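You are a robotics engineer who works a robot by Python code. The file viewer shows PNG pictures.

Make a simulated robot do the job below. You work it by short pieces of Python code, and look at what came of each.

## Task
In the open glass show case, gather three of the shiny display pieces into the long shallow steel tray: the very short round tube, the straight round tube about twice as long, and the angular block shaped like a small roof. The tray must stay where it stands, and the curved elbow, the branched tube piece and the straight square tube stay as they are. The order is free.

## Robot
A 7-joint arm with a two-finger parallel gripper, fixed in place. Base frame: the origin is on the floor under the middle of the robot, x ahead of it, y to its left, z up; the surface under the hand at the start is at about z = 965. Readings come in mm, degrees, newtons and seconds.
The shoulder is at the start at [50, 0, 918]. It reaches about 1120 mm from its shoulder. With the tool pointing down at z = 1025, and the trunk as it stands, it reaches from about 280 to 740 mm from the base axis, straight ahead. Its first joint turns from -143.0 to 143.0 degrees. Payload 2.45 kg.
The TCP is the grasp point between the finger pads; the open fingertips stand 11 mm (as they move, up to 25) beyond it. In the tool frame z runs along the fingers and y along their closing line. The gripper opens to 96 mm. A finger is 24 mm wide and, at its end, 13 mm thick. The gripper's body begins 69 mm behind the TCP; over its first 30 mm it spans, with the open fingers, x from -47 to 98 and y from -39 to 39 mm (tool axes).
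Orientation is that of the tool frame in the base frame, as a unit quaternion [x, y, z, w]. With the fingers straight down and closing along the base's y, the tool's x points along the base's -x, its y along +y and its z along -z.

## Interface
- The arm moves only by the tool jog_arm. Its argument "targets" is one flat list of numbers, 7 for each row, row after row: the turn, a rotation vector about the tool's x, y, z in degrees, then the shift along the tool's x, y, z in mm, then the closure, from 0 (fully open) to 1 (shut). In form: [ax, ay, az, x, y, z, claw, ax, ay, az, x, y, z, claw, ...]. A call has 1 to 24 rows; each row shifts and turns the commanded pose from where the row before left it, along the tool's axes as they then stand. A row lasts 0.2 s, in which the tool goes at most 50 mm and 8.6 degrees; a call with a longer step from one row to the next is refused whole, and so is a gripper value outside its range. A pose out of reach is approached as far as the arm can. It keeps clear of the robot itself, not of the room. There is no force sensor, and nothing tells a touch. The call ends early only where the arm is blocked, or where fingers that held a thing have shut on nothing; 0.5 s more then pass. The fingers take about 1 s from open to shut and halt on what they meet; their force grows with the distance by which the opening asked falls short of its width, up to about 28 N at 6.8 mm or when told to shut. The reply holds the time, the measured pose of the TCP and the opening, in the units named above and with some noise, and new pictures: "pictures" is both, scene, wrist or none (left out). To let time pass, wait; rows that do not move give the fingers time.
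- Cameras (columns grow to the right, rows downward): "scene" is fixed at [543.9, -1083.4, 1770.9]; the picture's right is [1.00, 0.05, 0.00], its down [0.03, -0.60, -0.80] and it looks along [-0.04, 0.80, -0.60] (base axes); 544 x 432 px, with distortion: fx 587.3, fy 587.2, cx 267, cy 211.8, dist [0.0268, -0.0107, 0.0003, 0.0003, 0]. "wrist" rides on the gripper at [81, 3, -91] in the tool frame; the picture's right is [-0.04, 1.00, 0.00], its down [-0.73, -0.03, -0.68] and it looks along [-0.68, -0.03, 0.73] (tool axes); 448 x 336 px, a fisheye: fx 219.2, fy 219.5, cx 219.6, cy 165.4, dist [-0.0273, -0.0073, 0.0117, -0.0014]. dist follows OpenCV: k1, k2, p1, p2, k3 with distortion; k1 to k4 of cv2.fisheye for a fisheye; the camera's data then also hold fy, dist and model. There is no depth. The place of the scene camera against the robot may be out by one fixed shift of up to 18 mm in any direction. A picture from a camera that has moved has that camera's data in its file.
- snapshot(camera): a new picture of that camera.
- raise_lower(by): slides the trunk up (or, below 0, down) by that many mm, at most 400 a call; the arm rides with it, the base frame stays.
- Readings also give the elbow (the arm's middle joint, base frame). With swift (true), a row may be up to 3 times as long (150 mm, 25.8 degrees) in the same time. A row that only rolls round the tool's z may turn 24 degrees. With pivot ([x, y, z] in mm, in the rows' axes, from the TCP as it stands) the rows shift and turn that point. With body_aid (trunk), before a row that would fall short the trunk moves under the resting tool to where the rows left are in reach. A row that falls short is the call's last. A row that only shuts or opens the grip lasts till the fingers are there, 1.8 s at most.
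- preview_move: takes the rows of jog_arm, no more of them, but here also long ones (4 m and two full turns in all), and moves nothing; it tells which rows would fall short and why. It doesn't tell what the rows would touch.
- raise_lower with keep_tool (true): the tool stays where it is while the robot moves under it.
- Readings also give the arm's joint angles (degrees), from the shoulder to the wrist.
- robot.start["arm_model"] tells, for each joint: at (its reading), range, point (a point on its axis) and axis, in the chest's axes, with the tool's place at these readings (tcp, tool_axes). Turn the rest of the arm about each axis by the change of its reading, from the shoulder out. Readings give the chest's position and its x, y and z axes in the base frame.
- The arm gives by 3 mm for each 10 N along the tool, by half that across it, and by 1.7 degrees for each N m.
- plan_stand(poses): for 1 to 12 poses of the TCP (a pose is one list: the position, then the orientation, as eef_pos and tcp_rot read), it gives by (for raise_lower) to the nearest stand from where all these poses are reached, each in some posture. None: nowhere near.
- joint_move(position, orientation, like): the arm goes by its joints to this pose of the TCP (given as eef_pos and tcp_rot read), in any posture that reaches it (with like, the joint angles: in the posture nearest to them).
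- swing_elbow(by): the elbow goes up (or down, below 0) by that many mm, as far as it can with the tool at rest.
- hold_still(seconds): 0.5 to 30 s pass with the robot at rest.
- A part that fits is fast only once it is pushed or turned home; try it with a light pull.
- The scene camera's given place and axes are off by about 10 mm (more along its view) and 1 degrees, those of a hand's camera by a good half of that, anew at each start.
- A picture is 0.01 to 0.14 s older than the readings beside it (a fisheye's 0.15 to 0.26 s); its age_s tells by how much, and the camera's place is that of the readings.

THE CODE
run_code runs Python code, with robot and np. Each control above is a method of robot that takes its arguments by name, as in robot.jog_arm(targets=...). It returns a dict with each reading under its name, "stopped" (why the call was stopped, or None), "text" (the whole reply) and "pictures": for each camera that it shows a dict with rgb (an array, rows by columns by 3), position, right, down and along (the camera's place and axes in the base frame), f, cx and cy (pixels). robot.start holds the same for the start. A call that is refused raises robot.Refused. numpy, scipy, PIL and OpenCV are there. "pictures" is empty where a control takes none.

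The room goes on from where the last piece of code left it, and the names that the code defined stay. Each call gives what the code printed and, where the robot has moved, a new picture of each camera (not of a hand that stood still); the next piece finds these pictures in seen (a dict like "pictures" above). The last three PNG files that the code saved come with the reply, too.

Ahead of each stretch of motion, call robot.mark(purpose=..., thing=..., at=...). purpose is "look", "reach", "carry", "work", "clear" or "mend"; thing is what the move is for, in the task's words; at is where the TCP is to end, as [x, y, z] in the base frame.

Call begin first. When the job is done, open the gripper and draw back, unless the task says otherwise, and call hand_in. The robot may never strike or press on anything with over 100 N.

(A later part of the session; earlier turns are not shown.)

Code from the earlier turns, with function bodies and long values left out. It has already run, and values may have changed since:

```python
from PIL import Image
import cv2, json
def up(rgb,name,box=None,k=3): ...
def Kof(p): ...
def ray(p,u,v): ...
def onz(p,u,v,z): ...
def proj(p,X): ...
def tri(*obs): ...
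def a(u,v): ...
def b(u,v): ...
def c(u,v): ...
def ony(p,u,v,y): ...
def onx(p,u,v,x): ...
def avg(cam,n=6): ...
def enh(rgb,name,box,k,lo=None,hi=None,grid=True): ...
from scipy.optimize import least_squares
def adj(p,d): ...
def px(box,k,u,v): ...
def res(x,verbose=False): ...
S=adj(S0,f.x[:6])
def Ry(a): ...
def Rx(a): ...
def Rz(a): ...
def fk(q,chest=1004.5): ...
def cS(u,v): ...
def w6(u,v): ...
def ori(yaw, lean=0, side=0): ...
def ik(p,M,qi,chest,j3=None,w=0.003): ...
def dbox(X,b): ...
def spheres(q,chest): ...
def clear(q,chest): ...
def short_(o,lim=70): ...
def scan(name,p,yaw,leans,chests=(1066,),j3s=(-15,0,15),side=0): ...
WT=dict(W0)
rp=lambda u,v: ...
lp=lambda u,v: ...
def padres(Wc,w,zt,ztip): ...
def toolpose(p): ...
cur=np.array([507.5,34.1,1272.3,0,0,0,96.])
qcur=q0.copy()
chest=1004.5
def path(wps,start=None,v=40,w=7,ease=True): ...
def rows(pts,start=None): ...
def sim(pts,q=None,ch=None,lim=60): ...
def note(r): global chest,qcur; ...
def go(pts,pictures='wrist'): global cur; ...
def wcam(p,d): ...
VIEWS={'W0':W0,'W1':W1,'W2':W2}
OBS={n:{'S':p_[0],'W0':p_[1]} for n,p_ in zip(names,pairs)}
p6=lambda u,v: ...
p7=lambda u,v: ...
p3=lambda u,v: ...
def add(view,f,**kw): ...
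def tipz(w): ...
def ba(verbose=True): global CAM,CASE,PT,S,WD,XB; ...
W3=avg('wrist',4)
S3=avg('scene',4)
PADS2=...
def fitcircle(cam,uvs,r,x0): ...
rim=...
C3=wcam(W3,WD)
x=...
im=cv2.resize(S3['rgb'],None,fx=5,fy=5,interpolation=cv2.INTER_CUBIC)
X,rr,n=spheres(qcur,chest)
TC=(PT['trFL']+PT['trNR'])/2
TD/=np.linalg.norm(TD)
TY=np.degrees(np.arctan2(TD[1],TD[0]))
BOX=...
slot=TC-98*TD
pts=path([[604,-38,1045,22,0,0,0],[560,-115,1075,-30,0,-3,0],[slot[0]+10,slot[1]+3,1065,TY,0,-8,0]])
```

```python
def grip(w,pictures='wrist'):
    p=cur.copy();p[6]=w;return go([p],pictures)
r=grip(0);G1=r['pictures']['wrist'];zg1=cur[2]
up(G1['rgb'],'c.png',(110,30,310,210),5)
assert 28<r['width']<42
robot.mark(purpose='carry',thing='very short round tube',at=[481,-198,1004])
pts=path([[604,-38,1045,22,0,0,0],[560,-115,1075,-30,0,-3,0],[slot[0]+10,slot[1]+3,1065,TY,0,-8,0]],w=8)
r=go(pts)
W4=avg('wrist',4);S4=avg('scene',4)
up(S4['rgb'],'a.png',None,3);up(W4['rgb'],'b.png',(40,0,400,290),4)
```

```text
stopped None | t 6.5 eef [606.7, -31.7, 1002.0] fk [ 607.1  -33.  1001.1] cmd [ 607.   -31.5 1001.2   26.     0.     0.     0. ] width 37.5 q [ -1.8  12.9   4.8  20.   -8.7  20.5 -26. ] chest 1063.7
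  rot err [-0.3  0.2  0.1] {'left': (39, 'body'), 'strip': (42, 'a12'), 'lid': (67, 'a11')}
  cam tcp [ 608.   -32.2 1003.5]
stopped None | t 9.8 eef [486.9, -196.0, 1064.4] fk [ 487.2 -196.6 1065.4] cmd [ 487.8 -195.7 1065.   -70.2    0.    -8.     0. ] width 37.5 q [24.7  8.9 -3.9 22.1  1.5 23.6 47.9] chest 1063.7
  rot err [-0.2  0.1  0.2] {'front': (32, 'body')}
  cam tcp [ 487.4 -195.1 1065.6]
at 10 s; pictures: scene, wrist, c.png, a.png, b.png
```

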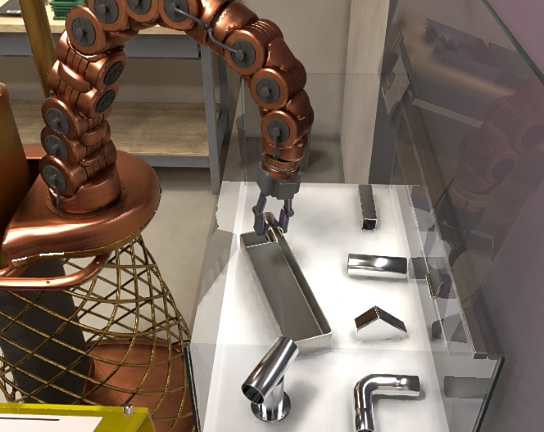

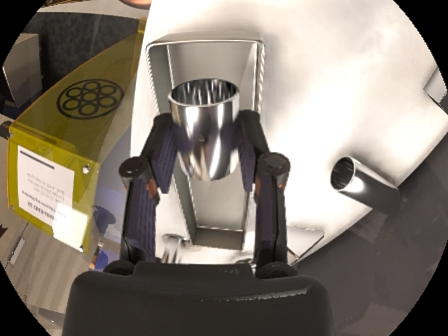

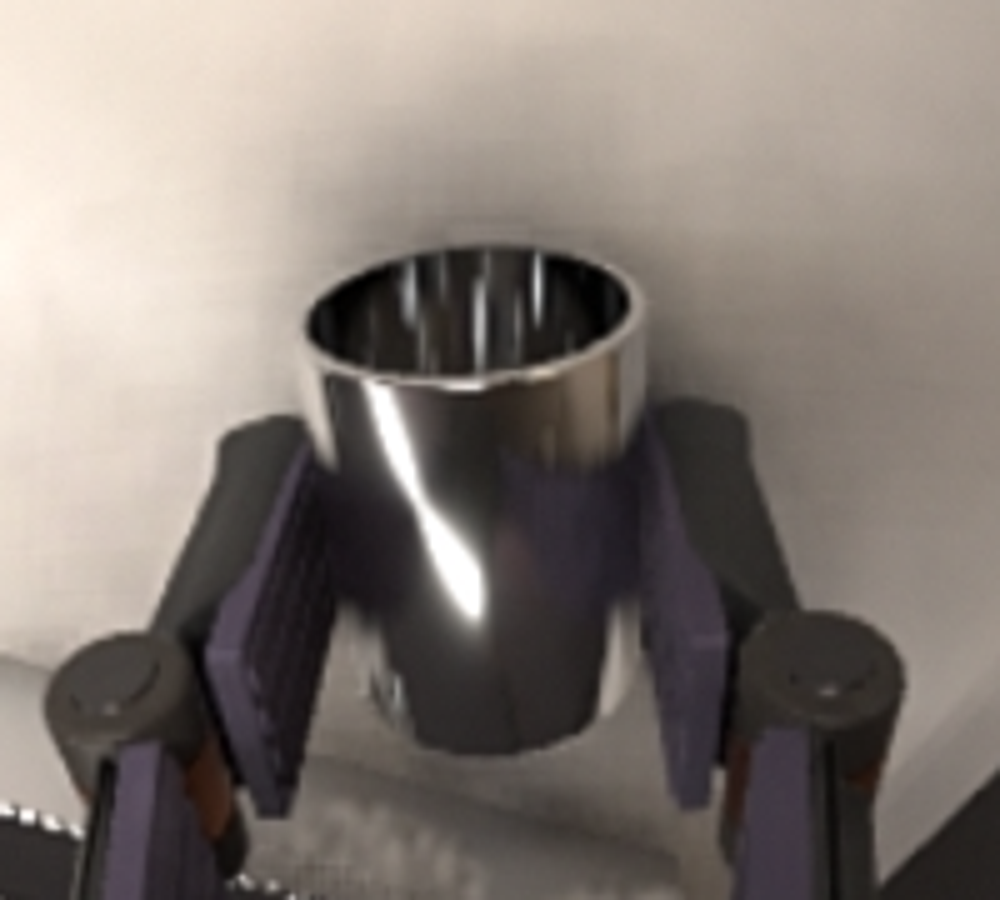

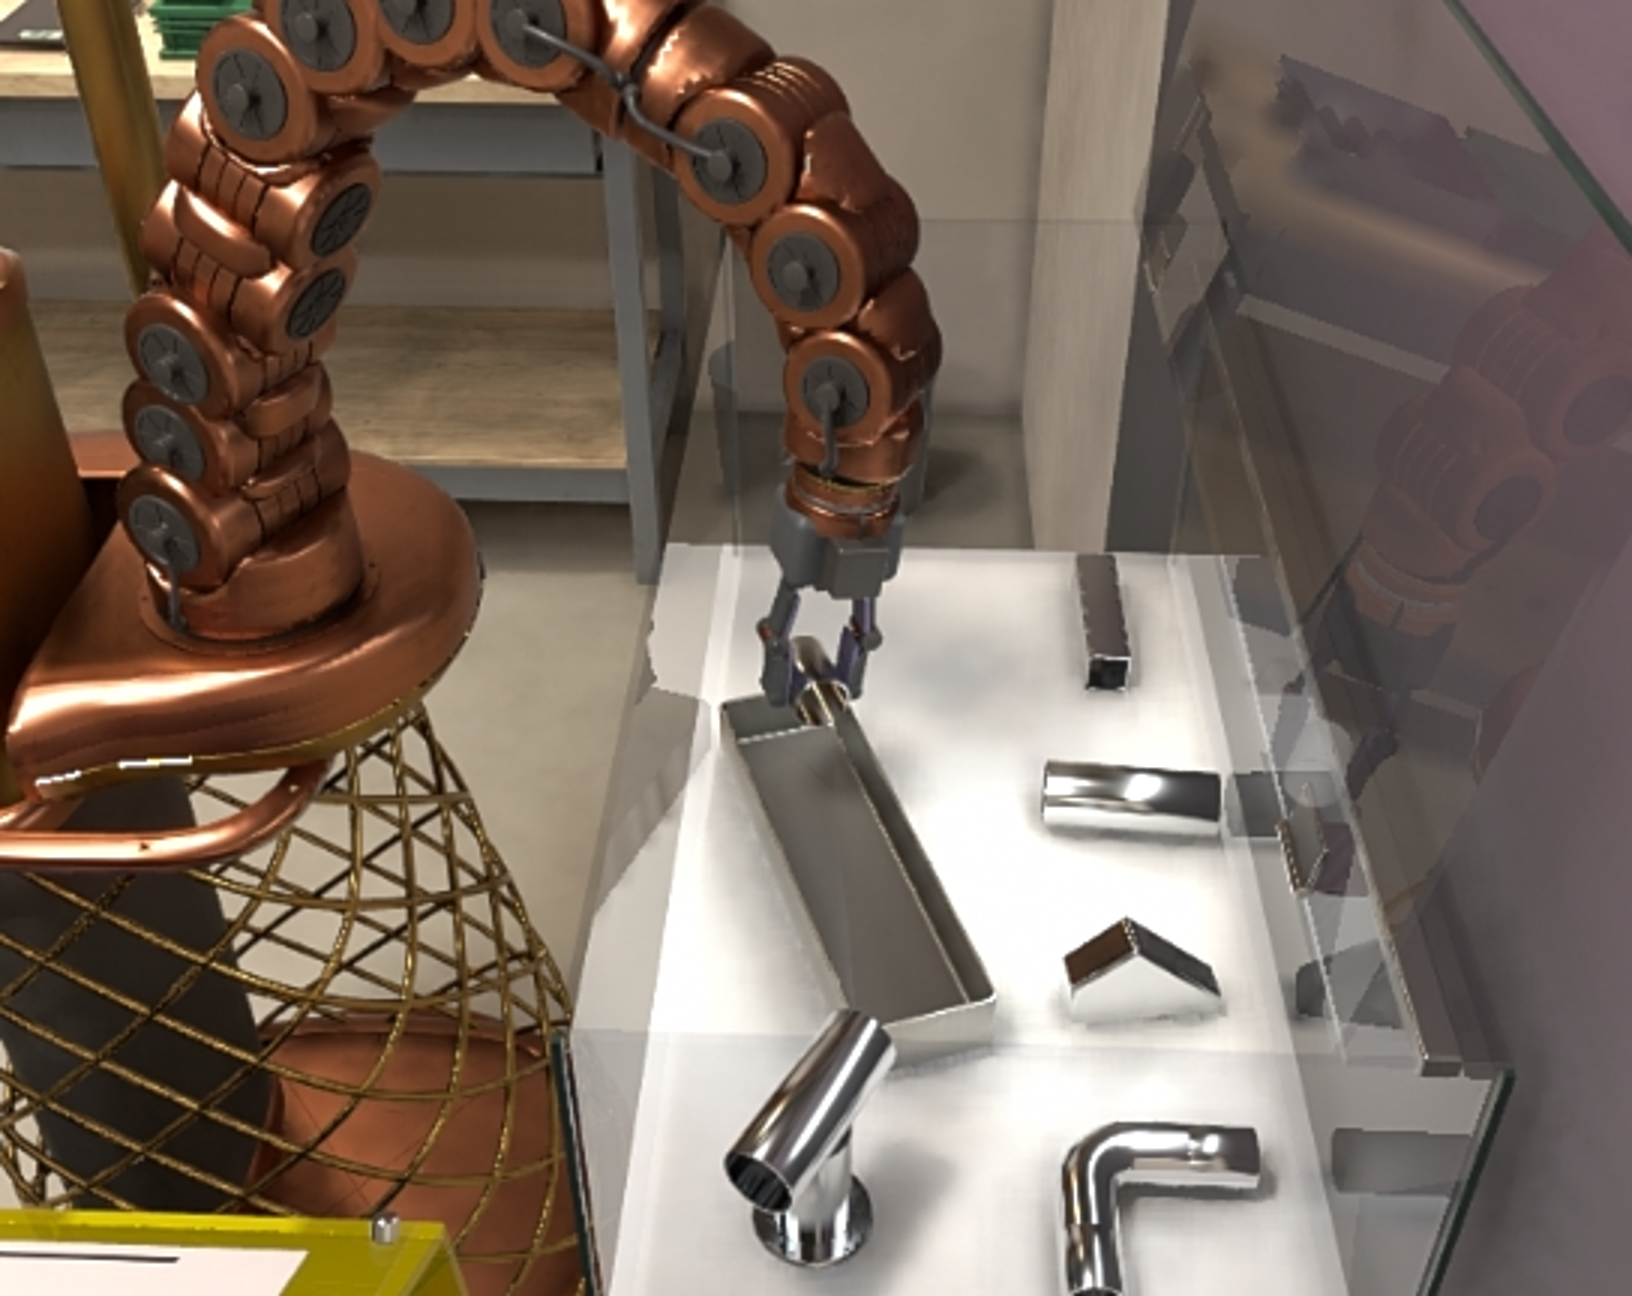

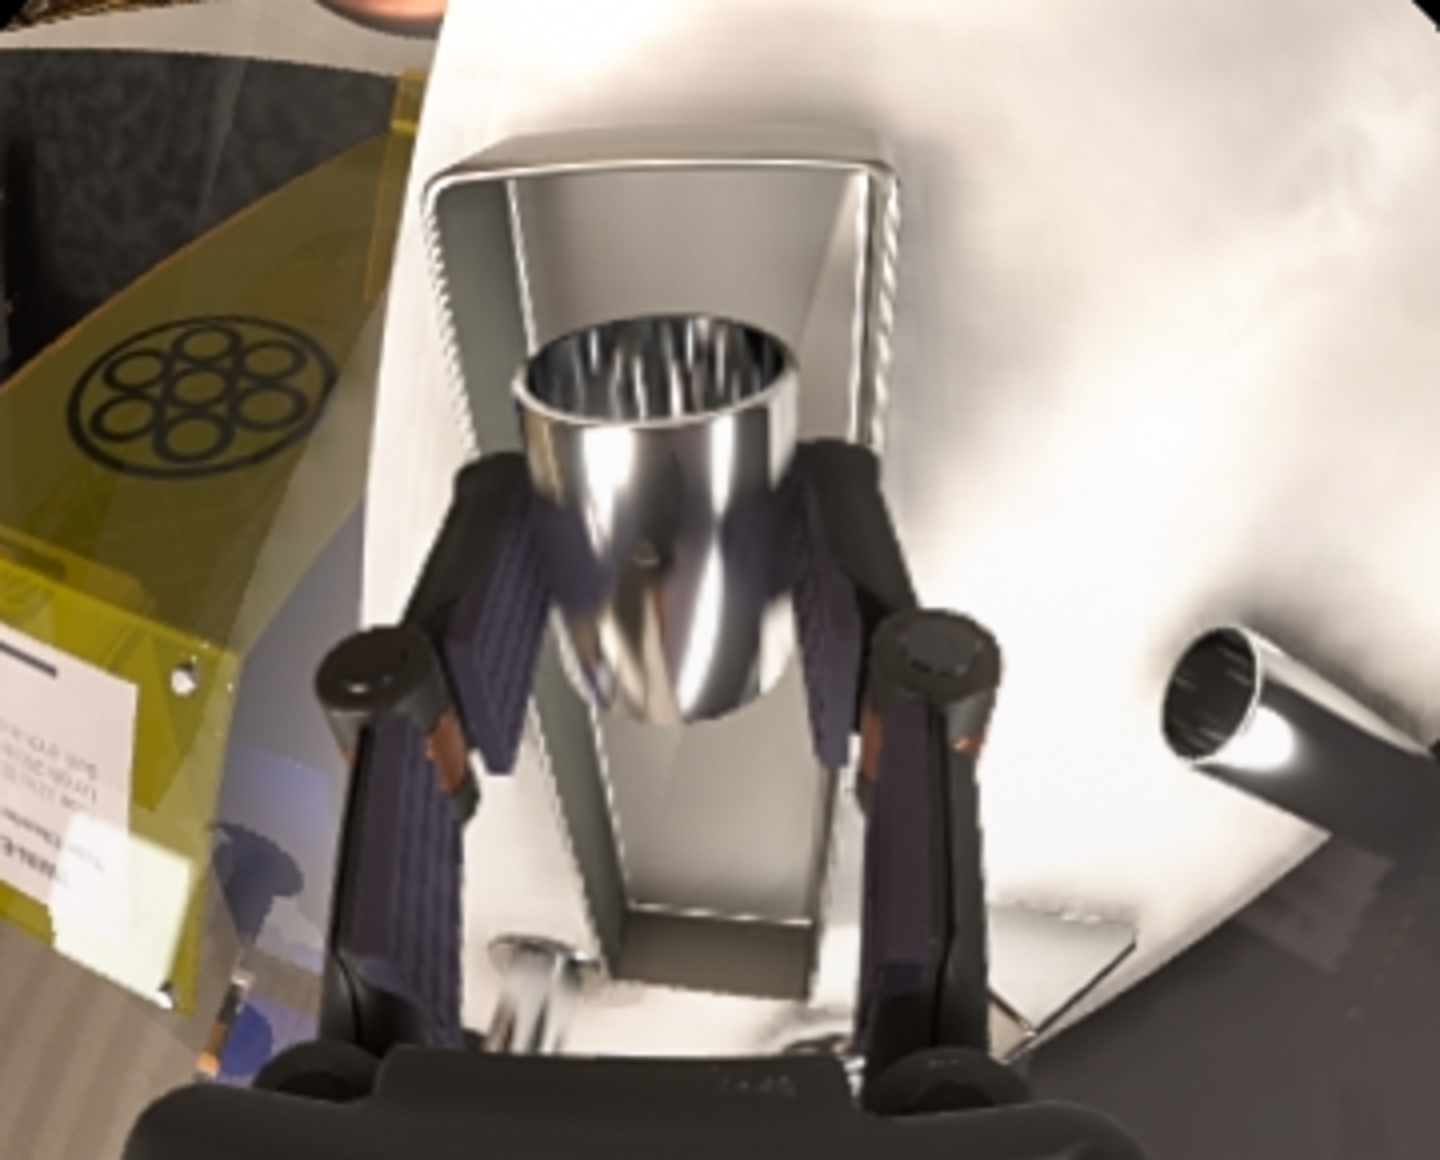

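```python
VIEWS['W4']=W4;p4=lambda u,v:px((40,0),4,u,v)
add('W4',p4,trFL=(430,186),trFR=(892,170),trNR=(810,1002),trNL=(606,978),longA=(1213,694),ridgeF=(1033,1034))
add('W4',p4,flNL=(628,905),flNR=(810,921));add('W0',p6,flNL=(160,540),flNR=(243,665));add('W1',p6,flNL=(232,483),flNR=(311,600))
ba();C4=CAM['W4']
TN=np.array([-TD[1],TD[0],0])
def ts(X): return np.array([(X-TC)@TD,(X-TC)@TN,X[2]])
zr=np.mean([PT[k][2] for k in('trFL','trFR','trNR','trNL')]);print('rim z',zr)
for nm,l in dict(left_in=((438,215),(452,320),(478,450),(540,705),(575,850),(608,970)),left_out=((422,215),(440,320)),right_in=((886,200),(880,320),(874,440),(842,770),(812,985)),right_out=((902,200),(895,320)),far=((480,178),(650,168),(850,170)),near=((640,980),(780,997))).items(): print(nm,[ts(onz(C4,*p4(*t),zr))[:2] for t in l])
for z in (964,966,968): print(z,'floor',[ts(onz(C4,*p4(*t),z))[:2] for t in ((513,190),(533,340),(595,720),(622,890),(862,190),(858,420),(830,790),(720,915))])
# held tube in the tool frame
Wc=adj(WT,WD)
print('tube ends',onz(Wc,*p4(660,427),1.5),onz(Wc,*p4(670,724),1.5))
print('roof',[ony(C4,*p4(*t),y) for t,y in (((1137,938),-363),((1135,915),-363),((992,990),-373),((1000,905),-372))])
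enh(W4['rgb'],'b.png',(270,140,420,280),8,10,255)
```

```text
res prior [-0.9 -0.2 -0.9  0.   0.7 -0.2 -1.6  1.2  0.8 -0.7 -0.3 -0.9  0.4 -0.2
 -0.3]
  res ridgeF [-0.3  0.6  0.5 -0.7  0.6 -0.7  0.6  2. ]
  res trNL [-0.4 -0.5 -1.1 -0.4  1.6 -0.3]
  res flNL [ 2.3 -0.7 -2.1 -0.5 -1.2 -0.4]
  res pads [ 1.3  0.1  1.9 -2.2 -1.2  0.5 -0.4  0.9 -0.7 -0.9 -1.  -2.6  0.  -0.1
  0.7  0.2  1.  -0.4  1.4  0.3 -2.7 -0.2 -1.6 -0.2 -0.8 -0.9 -0.8 -0.
  1.1  0.2  1.3  0.8  1.1 -0.1  1.1 -0.  -2.9  0.1 -1.8  0.9 -0.5  0.1
 -0.2 -0.9  1.8  0.2  1.8  0.3]
scene [-13.   -2.1 -12.1   0.    0.6  -0.2] wrist [-7.97, 6.0, 4.09, -0.43, -0.19, -0.54] [0.4 0.5 0.9 0.1 0.2 0.2]
case [ 412.6  759.4 -662.1   66.  1251.1  966.8   -0.   699.7] [2.1 2.2 5.2 3.  2.5 3.4 0.3 2.5] pads [11.3 42.3] {54.9: np.float64(23.385019870879884), 70.3: np.float64(20.35563306781666), 95.8: np.float64(10.767720226500405)}
trFL [ 423.4 -168.7 1003.8] [0.9 0.9 1.7]
trFR [ 498.6 -141.  1004.3] [0.7 0.8 1.8]
trNR [ 597.4 -416.8 1002.4] [1.5 2.1 1.8]
sqNL [675.8 -94.  994.5] [1.2 0.8 1.5]
sqNR [703.1 -94.4 994.3] [1.3 0.9 1.5]
sqFL [676.2  34.  993.3] [1.2 1.  1.5]
sqFR [703.9  33.4 993.8] [1.4 1.1 1.6]
ridgeF [ 672.6 -372.3 1020.8] [1.6 1.9 1.8]
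ridgeN [ 676.  -397.6 1020.9] [1.7 2.1 2. ]
hingeF [ 694.6  -14.9 1256.6] [1.6 1.1 1.3]
shortA [581.6 -44.  985.5] [0.9 0.6 1.9]
longA [ 639.  -227.4  983.8] [1.2 1.2 1.6]
trNL [ 523.5 -460.2  993. ] [2.  7.7 4.8]
flNL [ 528.1 -473.2  946.5] [ 2.4 11.4  7.8]
flNR [ 605.3 -449.6  942.9] [ 4.  10.1  7.9]
rim z 1000.8689702084024
left_in [array([-138.2,  -41.7]), array([-116.3,  -42.3]), array([-86.5, -41.9]), array([-10.8, -40.5]), array([ 55.4, -41.2]), array([140. , -41.8])]
left_out [array([-138.6,  -45. ]), array([-116.5,  -44.9])]
right_in [array([-139.1,   38.7]), array([-116.5,   38.7]), array([-91.7,  39. ]), array([ 4.9, 39. ]), array([133.5,  38.3])]
right_out [array([-139.3,   41.4]), array([-116.7,   41.3])]
far [array([-144.5,  -32.3]), array([-144.1,   -1.2]), array([-144.1,   32.5])]
near [array([145.3, -29.4]), array([146.9,  26.5])]
964 floor [array([-134.2,  -40.6]), array([-96.3, -40.3]), array([ 33.7, -40.2]), array([137.5, -43.1]), array([-133. ,   35.3]), array([-77.1,  36.7]), array([59.2, 37.6]), array([149.2,  -2.3])]
966 floor [array([-134.6,  -39.8]), array([-97.1, -39.5]), array([ 31.5, -39.4]), array([134.2, -42.3]), array([-133.4,   35.2]), array([-78.1,  36.7]), array([56.7, 37.5]), array([145.8,  -1.9])]
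968 floor [array([-135.,  -39.]), array([-97.9, -38.7]), array([ 29.3, -38.6]), array([130.9, -41.5]), array([-133.8,   35.2]), array([-79.1,  36.6]), array([54.3, 37.4]), array([142.4,  -1.6])]
tube ends [27.1  1.6  1.5] [-21.6  -0.5   1.5]
roof [array([ 725.1, -363. ,  970.2]), array([ 726. , -363. ,  958.3]), array([ 654.1, -373. , 1002.8]), array([ 659.1, -372. ,  963.7])]
at 10 s; pictures: b.png
```

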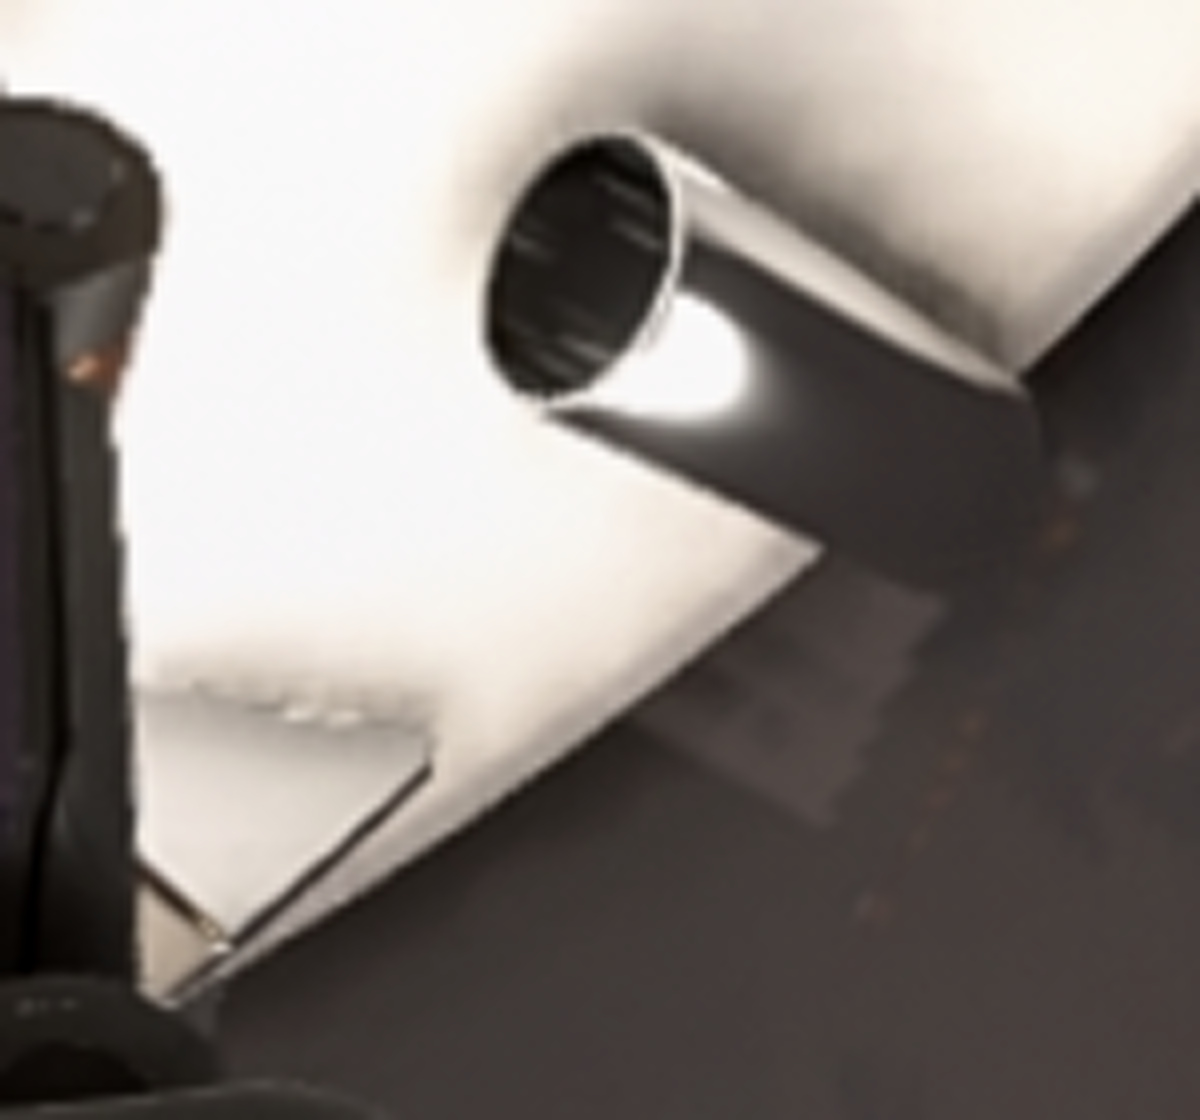

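```python
for k in('flNL','flNR','trNL'): OBS.pop(k)
def tp(s_,n_,z): return list(TC+s_*TD+n_*TN+[0,0,z])
pts=path([tp(-106,4,1030)+[TY,0,-8,0],tp(-106,1,1004.5)+[TY,0,-8,0]],v=22)
sim(pts);print(robot.preview_move(targets=rows(pts))['text'])
robot.mark(purpose='carry',thing='very short round tube',at=[float(x) for x in pts[-1][:3]])
r=go(pts)
W5=avg('wrist',4);S5=avg('scene',4)
up(S5['rgb'],'a.png',(170,60,430,360),5);up(W5['rgb'],'b.png',(40,0,400,290),4)
```

```text
[ 485. -193. 1055.  -70.    0.   -8.    0.] [24.  9. -4. 23.  2. 23. 48.] 0.0 {'front': (29, 'body')} fing 46
[ 480. -190. 1035.  -70.    0.   -8.    0.] [24.  9. -4. 24.  2. 21. 48.] 0.0 {'front': (24, 'body')} fing 41
[ 477. -190. 1015.  -70.    0.   -8.    0.] [24.  9. -4. 24.  2. 20. 48.] 0.0 {'front': (21, 'body')} fing 38
[ 476. -191. 1004.  -70.    0.   -8.    0.] [24. 10. -4. 25.  2. 20. 48.] 0.0 {'front': (20, 'body')} fing 38
every row is in reach
stopped None | t 11.0 eef [475.6, -191.6, 1005.7] fk [ 476.1 -193.1 1005.7] cmd [ 476.  -190.8 1004.5  -70.2    0.    -8.     0. ] width 37.5 q [24.3  9.7 -4.  24.5  1.9 19.6 48.1] chest 1063.9
  rot err [-0.1 -0.   0.3] {'front': (20, 'body')}
  cam tcp [ 476.  -192.  1005.7]
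at 11 s; pictures: scene, wrist, a.png, b.png
```

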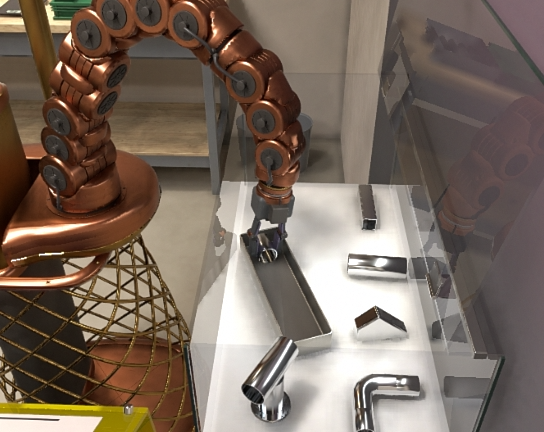

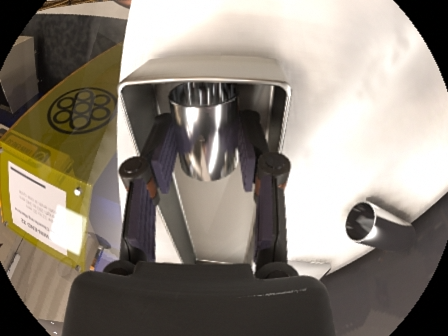

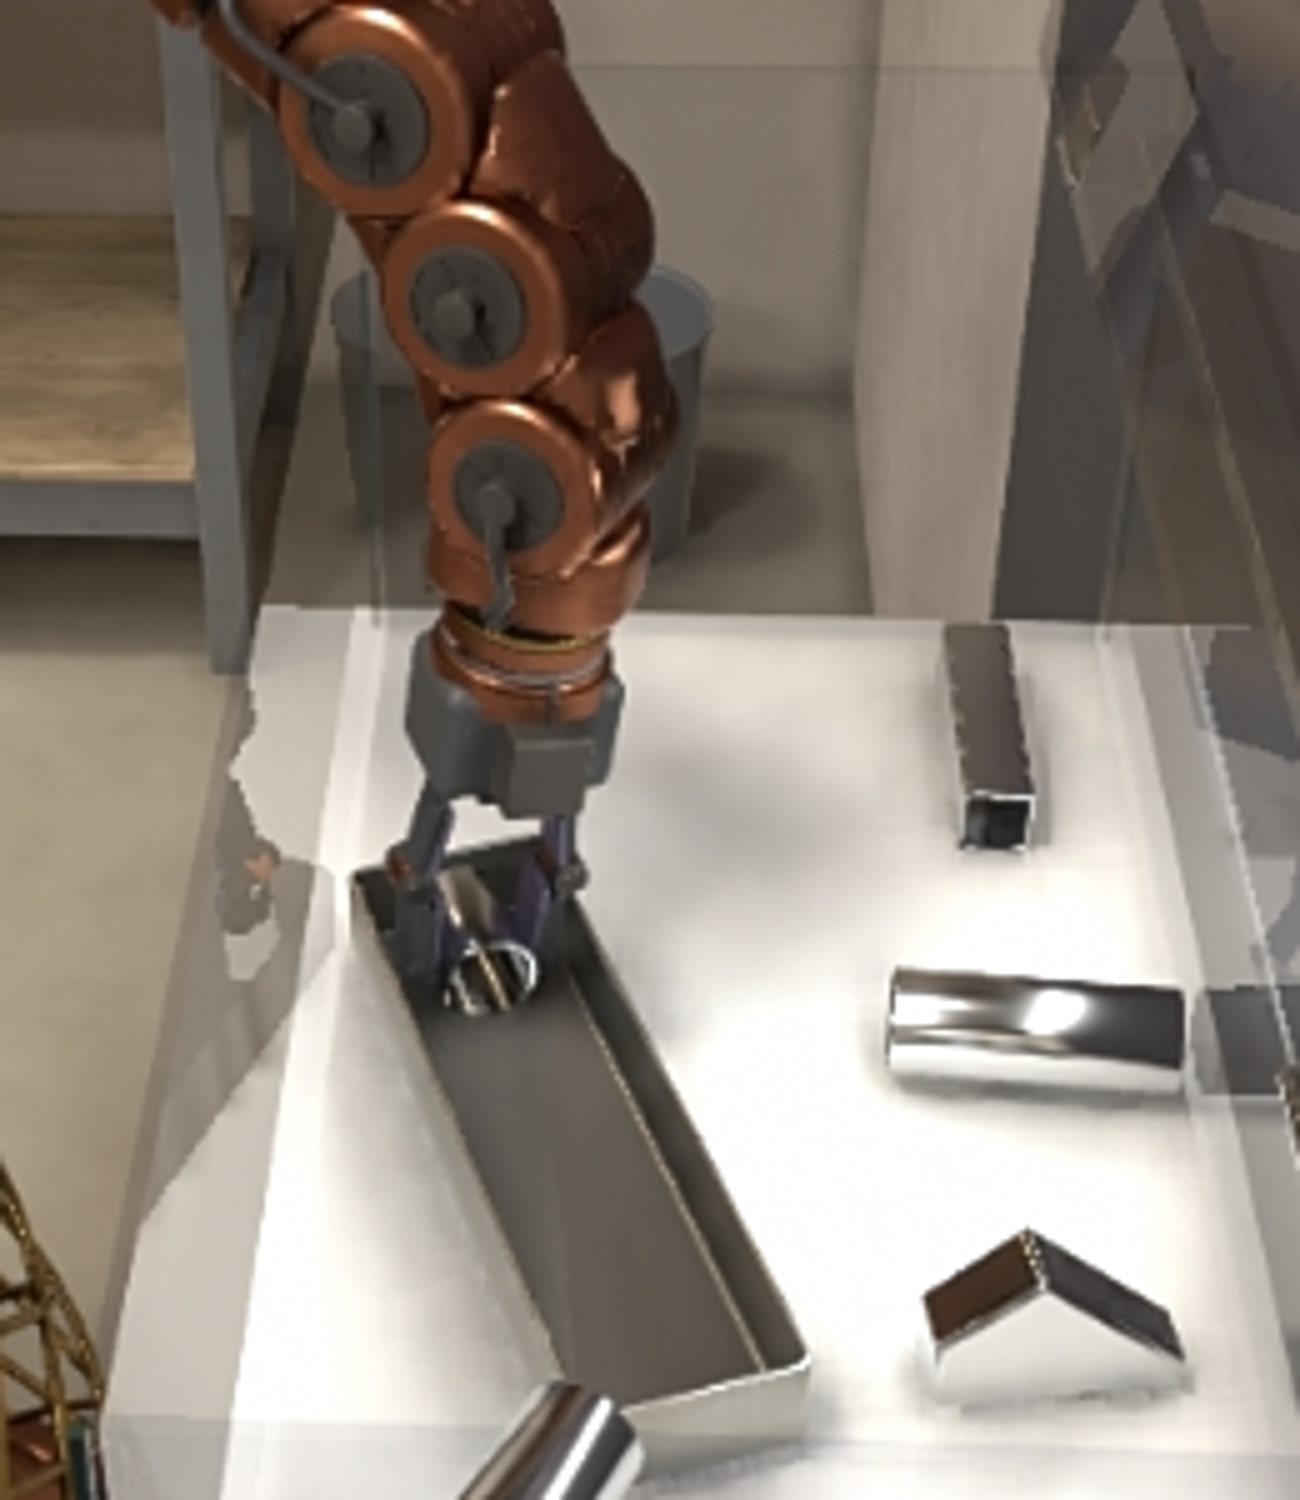

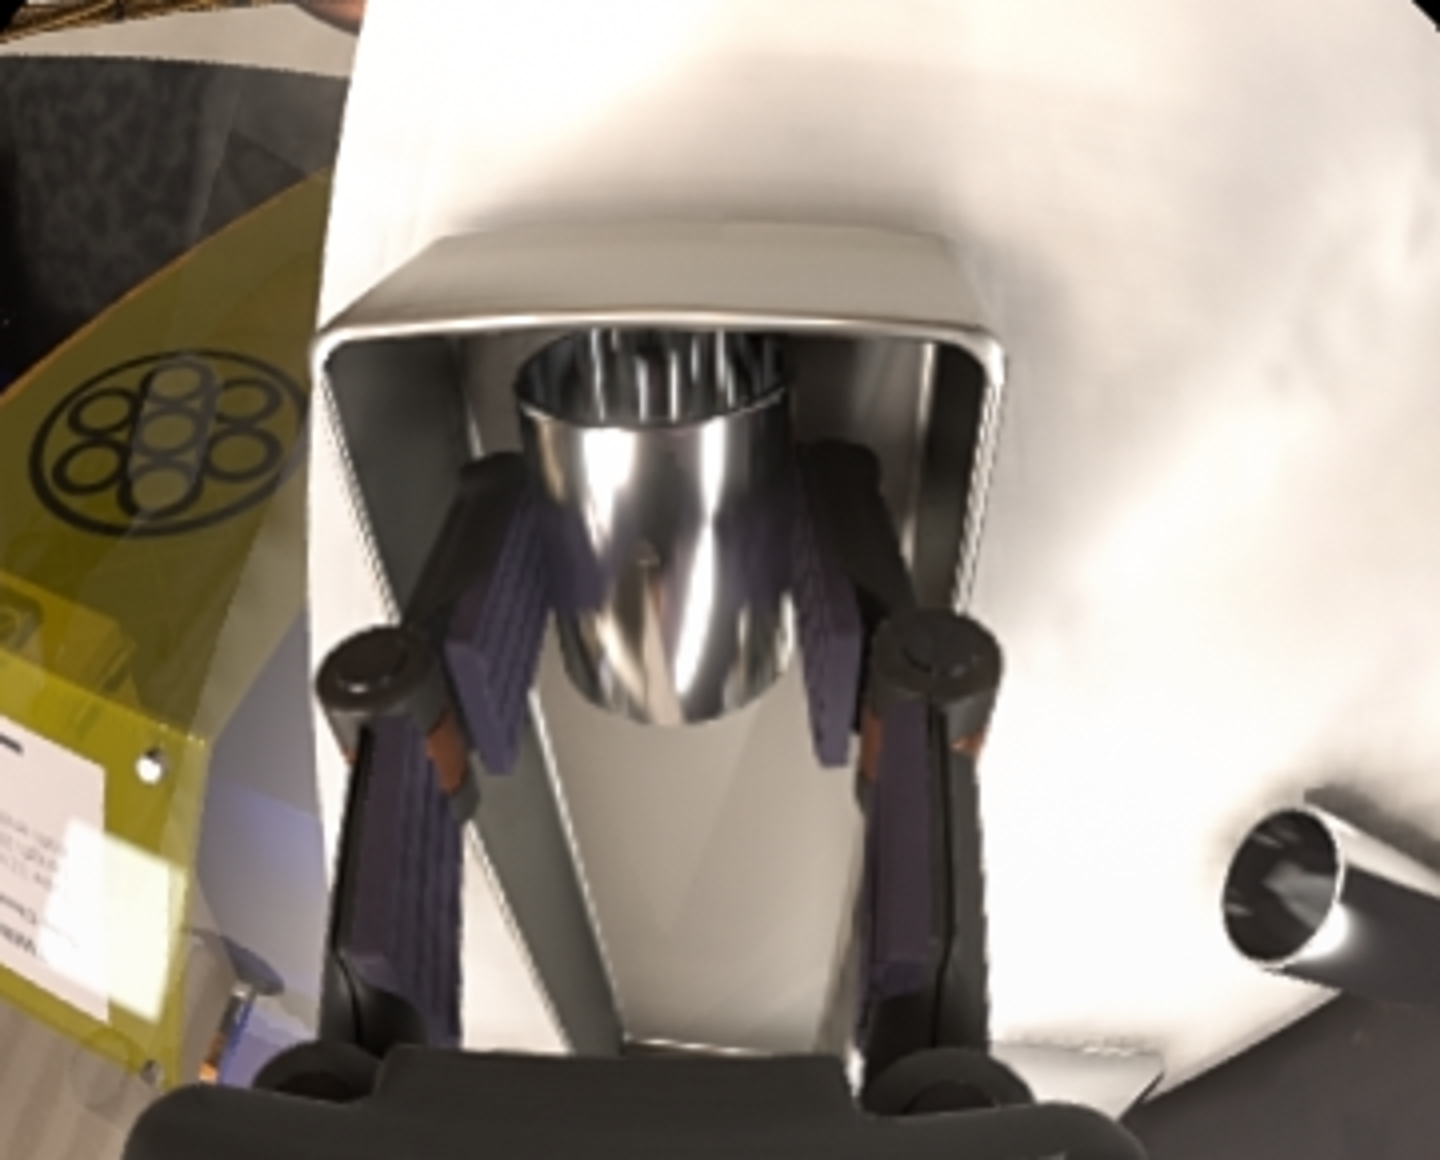

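```python
VIEWS['W5']=W5
add('W5',p4,trFL=(322,343),trFR=(992,345),longA=(1283,886))
ba();C5=CAM['W5'];C4=CAM['W4']
zr=(PT['trFL'][2]+PT['trFR'][2])/2
for nm,l in dict(left_in=((330,375),(368,510),(402,610),(480,840),(572,1045)),right_in=((985,385),(968,510),(955,605)),far=((400,336),(660,328),(920,338))).items(): print(nm,[ts(onz(C5,*p4(*t),zr))[:2] for t in l])
print('tcp',ts(toolpose(W5)[0]))
p8=lambda u,v:px((270,140),8,u,v)
rimL=[p8(*t) for t in ((610,126),(660,148),(684,220),(672,300),(620,375),(545,408),(495,380),(475,310),(495,220),(550,150))]
for r_ in (20,21,22): print(r_,fitcircle(C4,rimL,r_,[639,-227,985,-3]))
def axis_fit(obs,A,x0):
    def rs(x):
        d=np.array([np.cos(np.radians(x[0])),np.sin(np.radians(x[0])),0]);o_=[]
        for cam,uv in obs:
            o,v=ray(cam,*uv);n=np.cross(d,v);o_.append(abs((o-A-[0,x[2],x[3]])@n)/np.linalg.norm(n)-x[1])
        return o_+[x[2]/2,x[3]/2]
    h=least_squares(rs,x0+[0,0]);return h.x,h.fun
print(axis_fit([(C4,p8(545,415)),(C4,p8(820,548)),(C4,p8(660,138)),(C4,p8(1010,370)),(S,c(650,468)[1:]),(S,c(930,488)[1:]),(S,c(645,580)[1:]),(S,c(925,595)[1:]),(CAM['W2'],p3(180,165)),(CAM['W2'],p3(160,335))],PT['longA'],[-3,21]))
print(onz(S,*c(935,540)[1:],985),ony(S,*c(936,530)[1:],-247),ony(S,*c(643,520)[1:],-243))
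```

```text
res prior [-0.9 -0.2 -0.8 -0.   0.6 -0.1 -1.5  1.2  0.8 -0.8 -0.6 -1.   0.5 -0.1
 -0.5]
  res pads [ 1.2  0.2  1.7 -2.1 -1.5  0.6 -0.7  0.9 -0.7 -0.9 -0.9 -2.6  0.2  0.
  0.9  0.2  0.9 -0.4  1.3  0.3 -2.9 -0.1 -1.8 -0.2 -0.9 -0.9 -0.7 -0.
  1.2  0.2  1.5  0.8  1.  -0.1  1.  -0.  -3.   0.1 -2.   0.9 -0.5  0.
 -0.2 -0.9  1.9  0.2  2.   0.3]
scene [-12.6  -2.9 -11.5  -0.    0.5  -0.1] wrist [-7.58, 5.95, 4.04, -0.46, -0.35, -0.57] [0.4 0.5 0.9 0.1 0.2 0.2]
case [ 412.5  760.3 -661.9   66.6 1250.4  966.9    0.1  700.4] [2.1 2.2 5.  3.  2.6 3.4 0.3 2.5] pads [11.4 42.2] {54.9: np.float64(23.263995344005856), 70.3: np.float64(20.24250682165442), 95.8: np.float64(10.626689900823653)}
trFL [ 423.7 -169.1 1002.6] [0.8 0.9 1.6]
trFR [ 498.4 -141.6 1003.3] [0.6 0.7 1.7]
trNR [ 598.  -417.5 1002.7] [1.4 2.  1.6]
sqNL [676.3 -94.1 994.3] [1.1 0.8 1.5]
sqNR [703.7 -94.4 994.2] [1.3 0.9 1.5]
sqFL [676.7  34.3 993.3] [1.2 1.  1.5]
sqFR [704.4  33.7 993.9] [1.3 1.1 1.6]
ridgeF [ 673.3 -372.7 1020.9] [1.5 1.9 1.7]
ridgeN [ 676.8 -397.6 1020.5] [1.6 2.  1.9]
hingeF [ 694.5  -14.9 1256.8] [1.5 1.1 1.3]
shortA [582.  -44.  984.9] [0.8 0.6 1.9]
longA [ 639.5 -227.7  983.9] [1.1 1.1 1.5]
left_in [array([-139.9,  -40.3]), array([-119. ,  -40.2]), array([-101.1,  -39.7]), array([-42.6, -40.7]), array([ 64., -40.])]
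right_in [array([-139.6,   38.4]), array([-123. ,   38.6]), array([-108.3,   39.1])]
far [array([-144.4,  -28.9]), array([-144.3,    2.7]), array([-144.5,   30.7])]
tcp [-104.9    0.6 1005.7]
20 (array([ 631.4, -223.5,  991. ,   -5.5]), array([ 0.1,  0.4,  0.2, -0.4, -0.4,  0. ,  0.5,  0.1, -0.5, -0.4]))
21 (array([ 638.8, -228.7,  983. ,   -5.4]), array([ 0.1,  0.4,  0.2, -0.5, -0.4,  0. ,  0.5,  0.1, -0.5, -0.4]))
22 (array([ 646.3, -234. ,  975. ,   -5.4]), array([ 0.1,  0.4,  0.2, -0.5, -0.4,  0. ,  0.5,  0.1, -0.5, -0.4]))
(array([-3.6, 21. ,  0. ,  0.4]), array([ 0. ,  0.6, -0.1, -0.3,  0.3,  0.1,  1.3, -0.9, -1.2,  0.3,  0. ,
        0.2]))
[ 750.6 -233.6  985. ] [ 746.8 -247.  1002.3] [ 636.9 -243.   999.4]
at 11 s; pictures: none, as the robot has not moved
```

```python
LY=-3.8;Mg=ori(LY,14,0);LC=np.array([692,-231.4,984]);g2=LC-17*Mg[:,2];pre2=g2-70*Mg[:,2];print(g2,pre2)
st=cur.copy();st[6]=43
up1=tp(-106,7,1046)+[TY,0,-8,43]
ptsA=path([up1],start=st,v=22);
ptsB=path([[515,-193,1072,-62,1,-7,47],[595,-208,1085,-34,7,-3.5,56],list(pre2)+[LY,14,0,64]],start=np.array(up1),w=8)
q=sim(ptsA);q=sim(ptsB,q);q=sim(path([list(g2)+[LY,14,0,60]],start=ptsB[-1]),q)
print(robot.preview_move(targets=rows(np.r_[ptsA,ptsB],st))['text'])
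```

```text
[ 687.9 -231.1 1000.5] [ 671.  -230.  1068.4]
[ 477. -190. 1015.  -70.    0.   -8.   43.] [24.  9. -4. 24.  2. 20. 48.] 0.0 {'front': (22, 'body')} fing 19
[ 480. -189. 1036.  -70.    0.   -8.   43.] [24.  9. -4. 24.  2. 21. 48.] 0.0 {'front': (24, 'body')} fing 22
[ 482. -189. 1046.  -70.    0.   -8.   43.] [24.  9. -4. 23.  2. 22. 48.] 0.0 {'front': (26, 'body')} fing 23
[ 496. -190. 1059.  -67.    0.   -8.   45.] [24.  9. -4. 22.  1. 23. 46.] 0.0 {'front': (36, 'cam')} fing 37
[ 524. -194. 1074.  -59.    1.   -7.   48.] [22. 10. -3. 21. -0. 24. 40.] 0.0 {'front': (49, 'cam')} fing 64
[ 546. -198. 1080.  -52.    3.   -6.   51.] [21. 10. -3. 20. -2. 24. 34.] 0.0 {'front': (58, 'cam')} fing 87
[ 567. -202. 1083.  -45.    5.   -5.   53.] [20. 11. -2. 19. -3. 23. 27.] 0.0 {} fing 107
[ 586. -206. 1085.  -37.    6.   -4.   55.] [19. 11. -1. 18. -4. 23. 20.] 0.0 {} fing 128
[ 606. -211. 1085.  -30.    8.   -3.   57.] [18. 12.  0. 18. -5. 22. 13.] 0.0 {'strip': (56, 'a12')} fing 115
[ 625. -216. 1082.  -22.   10.   -2.   59.] [17. 12.  2. 17. -6. 22.  5.] 0.0 {'strip': (45, 'a12')} fing 98
[ 644. -221. 1078.  -15.   11.   -1.   61.] [16. 13.  4. 17. -6. 21. -4.] 0.0 {'strip': (34, 'a12'), 'lid': (53, 'a12')} fing 83
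[ 662. -227. 1072.   -8.   13.   -0.   63.] [ 14.  14.   6.  16.  -6.  21. -13.] 0.0 {'strip': (22, 'a12'), 'lid': (43, 'a12')} fing 69
[ 671. -230. 1068.   -4.   14.    0.   64.] [ 14.  14.   7.  15.  -5.  21. -18.] 0.0 {'back': (59, 'body'), 'strip': (16, 'a12'), 'lid': (39, 'a12')} fing 62
[ 675. -230. 1051.   -4.   14.    0.   63.] [ 14.  15.   7.  15.  -5.  20. -18.] 0.0 {'back': (55, 'body'), 'strip': (16, 'a12'), 'lid': (39, 'a12')} fing 58
[ 684. -231. 1017.   -4.   14.    0.   61.] [ 13.  16.   7.  15.  -5.  19. -19.] 0.0 {'back': (47, 'body'), 'strip': (15, 'a12'), 'lid': (45, 'a12')} fing 50
[ 688. -231. 1000.   -4.   14.    0.   60.] [ 13.  16.   7.  15.  -5.  18. -19.] 0.0 {'front': (54, 'a8'), 'back': (42, 'body'), 'strip': (18, 'a12'), 'lid': (49, 'a11')} fing 46
every row is in reach
at 11 s; pictures: scene, wrist
```

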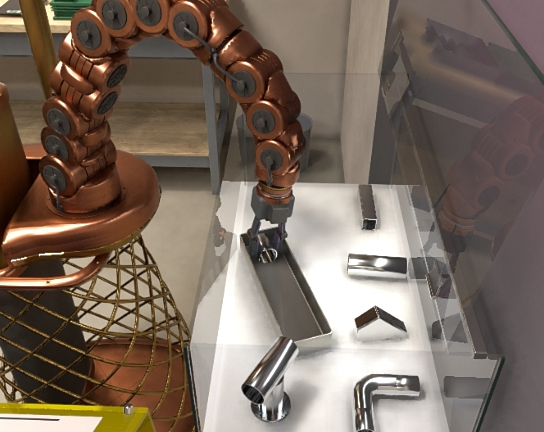

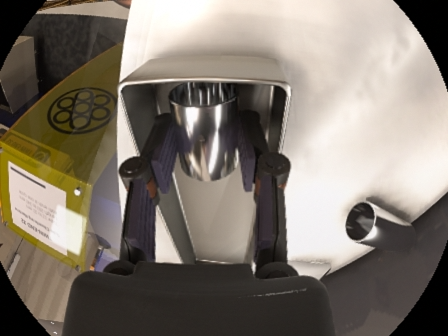

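```python
BOX['strip']=([697,-662,1238],[760,67,1275]);BOX['hinge']=([688,-600,1238],[760,-490,1285])
LL=16;Mg=ori(LY,LL,0);LC=np.array([691,-231.4,984]);g2=LC-17*Mg[:,2];pre2=g2-65*Mg[:,2]
robot.mark(purpose='clear',thing='very short round tube',at=[float(x) for x in up1[:3]])
r=grip(43)
assert r['width']>40
r=go(path([up1],v=25));Wr=r['pictures']['wrist'];up(Wr['rgb'],'c.png',(40,0,400,290),3)
robot.mark(purpose='reach',thing='straight round tube',at=[float(x) for x in g2])
ptsB=path([[515,-193,1070,-62,1.5,-7,47],[595,-208,1080,-34,9,-3.5,56],list(pre2)+[LY,LL,0,64]],w=8)
r=go(ptsB)
W6=avg('wrist',4);S6=avg('scene',4)
up(S6['rgb'],'a.png',None,3);up(W6['rgb'],'b.png',(0,0,360,290),4)
```

```text
stopped None | t 12.0 eef [474.7, -192.2, 1003.6] fk [ 474.9 -192.2 1003.8] cmd [ 476.  -190.8 1004.5  -70.2    0.    -8.    43. ] width 42.8 q [24.3  9.7 -4.1 24.6  2.1 19.5 48.6] chest 1063.7
  rot err [-0.3  0.  -0.2] {'front': (19, 'body')}
  cam tcp [ 476.4 -192.  1003.7]
stopped None | t 13.0 eef [480.3, -189.5, 1046.7] fk [ 480.5 -190.3 1045.9] cmd [ 481.7 -188.8 1046.   -70.2    0.    -8.    43. ] width 42.8 q [24.3  8.9 -4.2 23.2  2.2 22.2 48.5] chest 1063.7
  rot err [-0.3  0.  -0.2] {'front': (25, 'body')}
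  cam tcp [ 482.2 -189.3 1047.4]
stopped None | t 15.4 eef [666.9, -230.9, 1065.2] fk [ 667.7 -230.9 1066.1] cmd [ 668.4 -229.9 1062.8   -3.8   16.     0.    64. ] width 62.8 q [ 12.4  13.6   8.2  16.1  -7.9  19.6 -17.9] chest 1063.7
  rot err [-0.   0.4 -0. ] {'back': (66, 'body'), 'strip': (32, 'a12'), 'lid': (49, 'a12')}
  cam tcp [ 667.4 -228.5 1064.6]
at 15 s; pictures: scene, wrist, c.png, a.png, b.png
```

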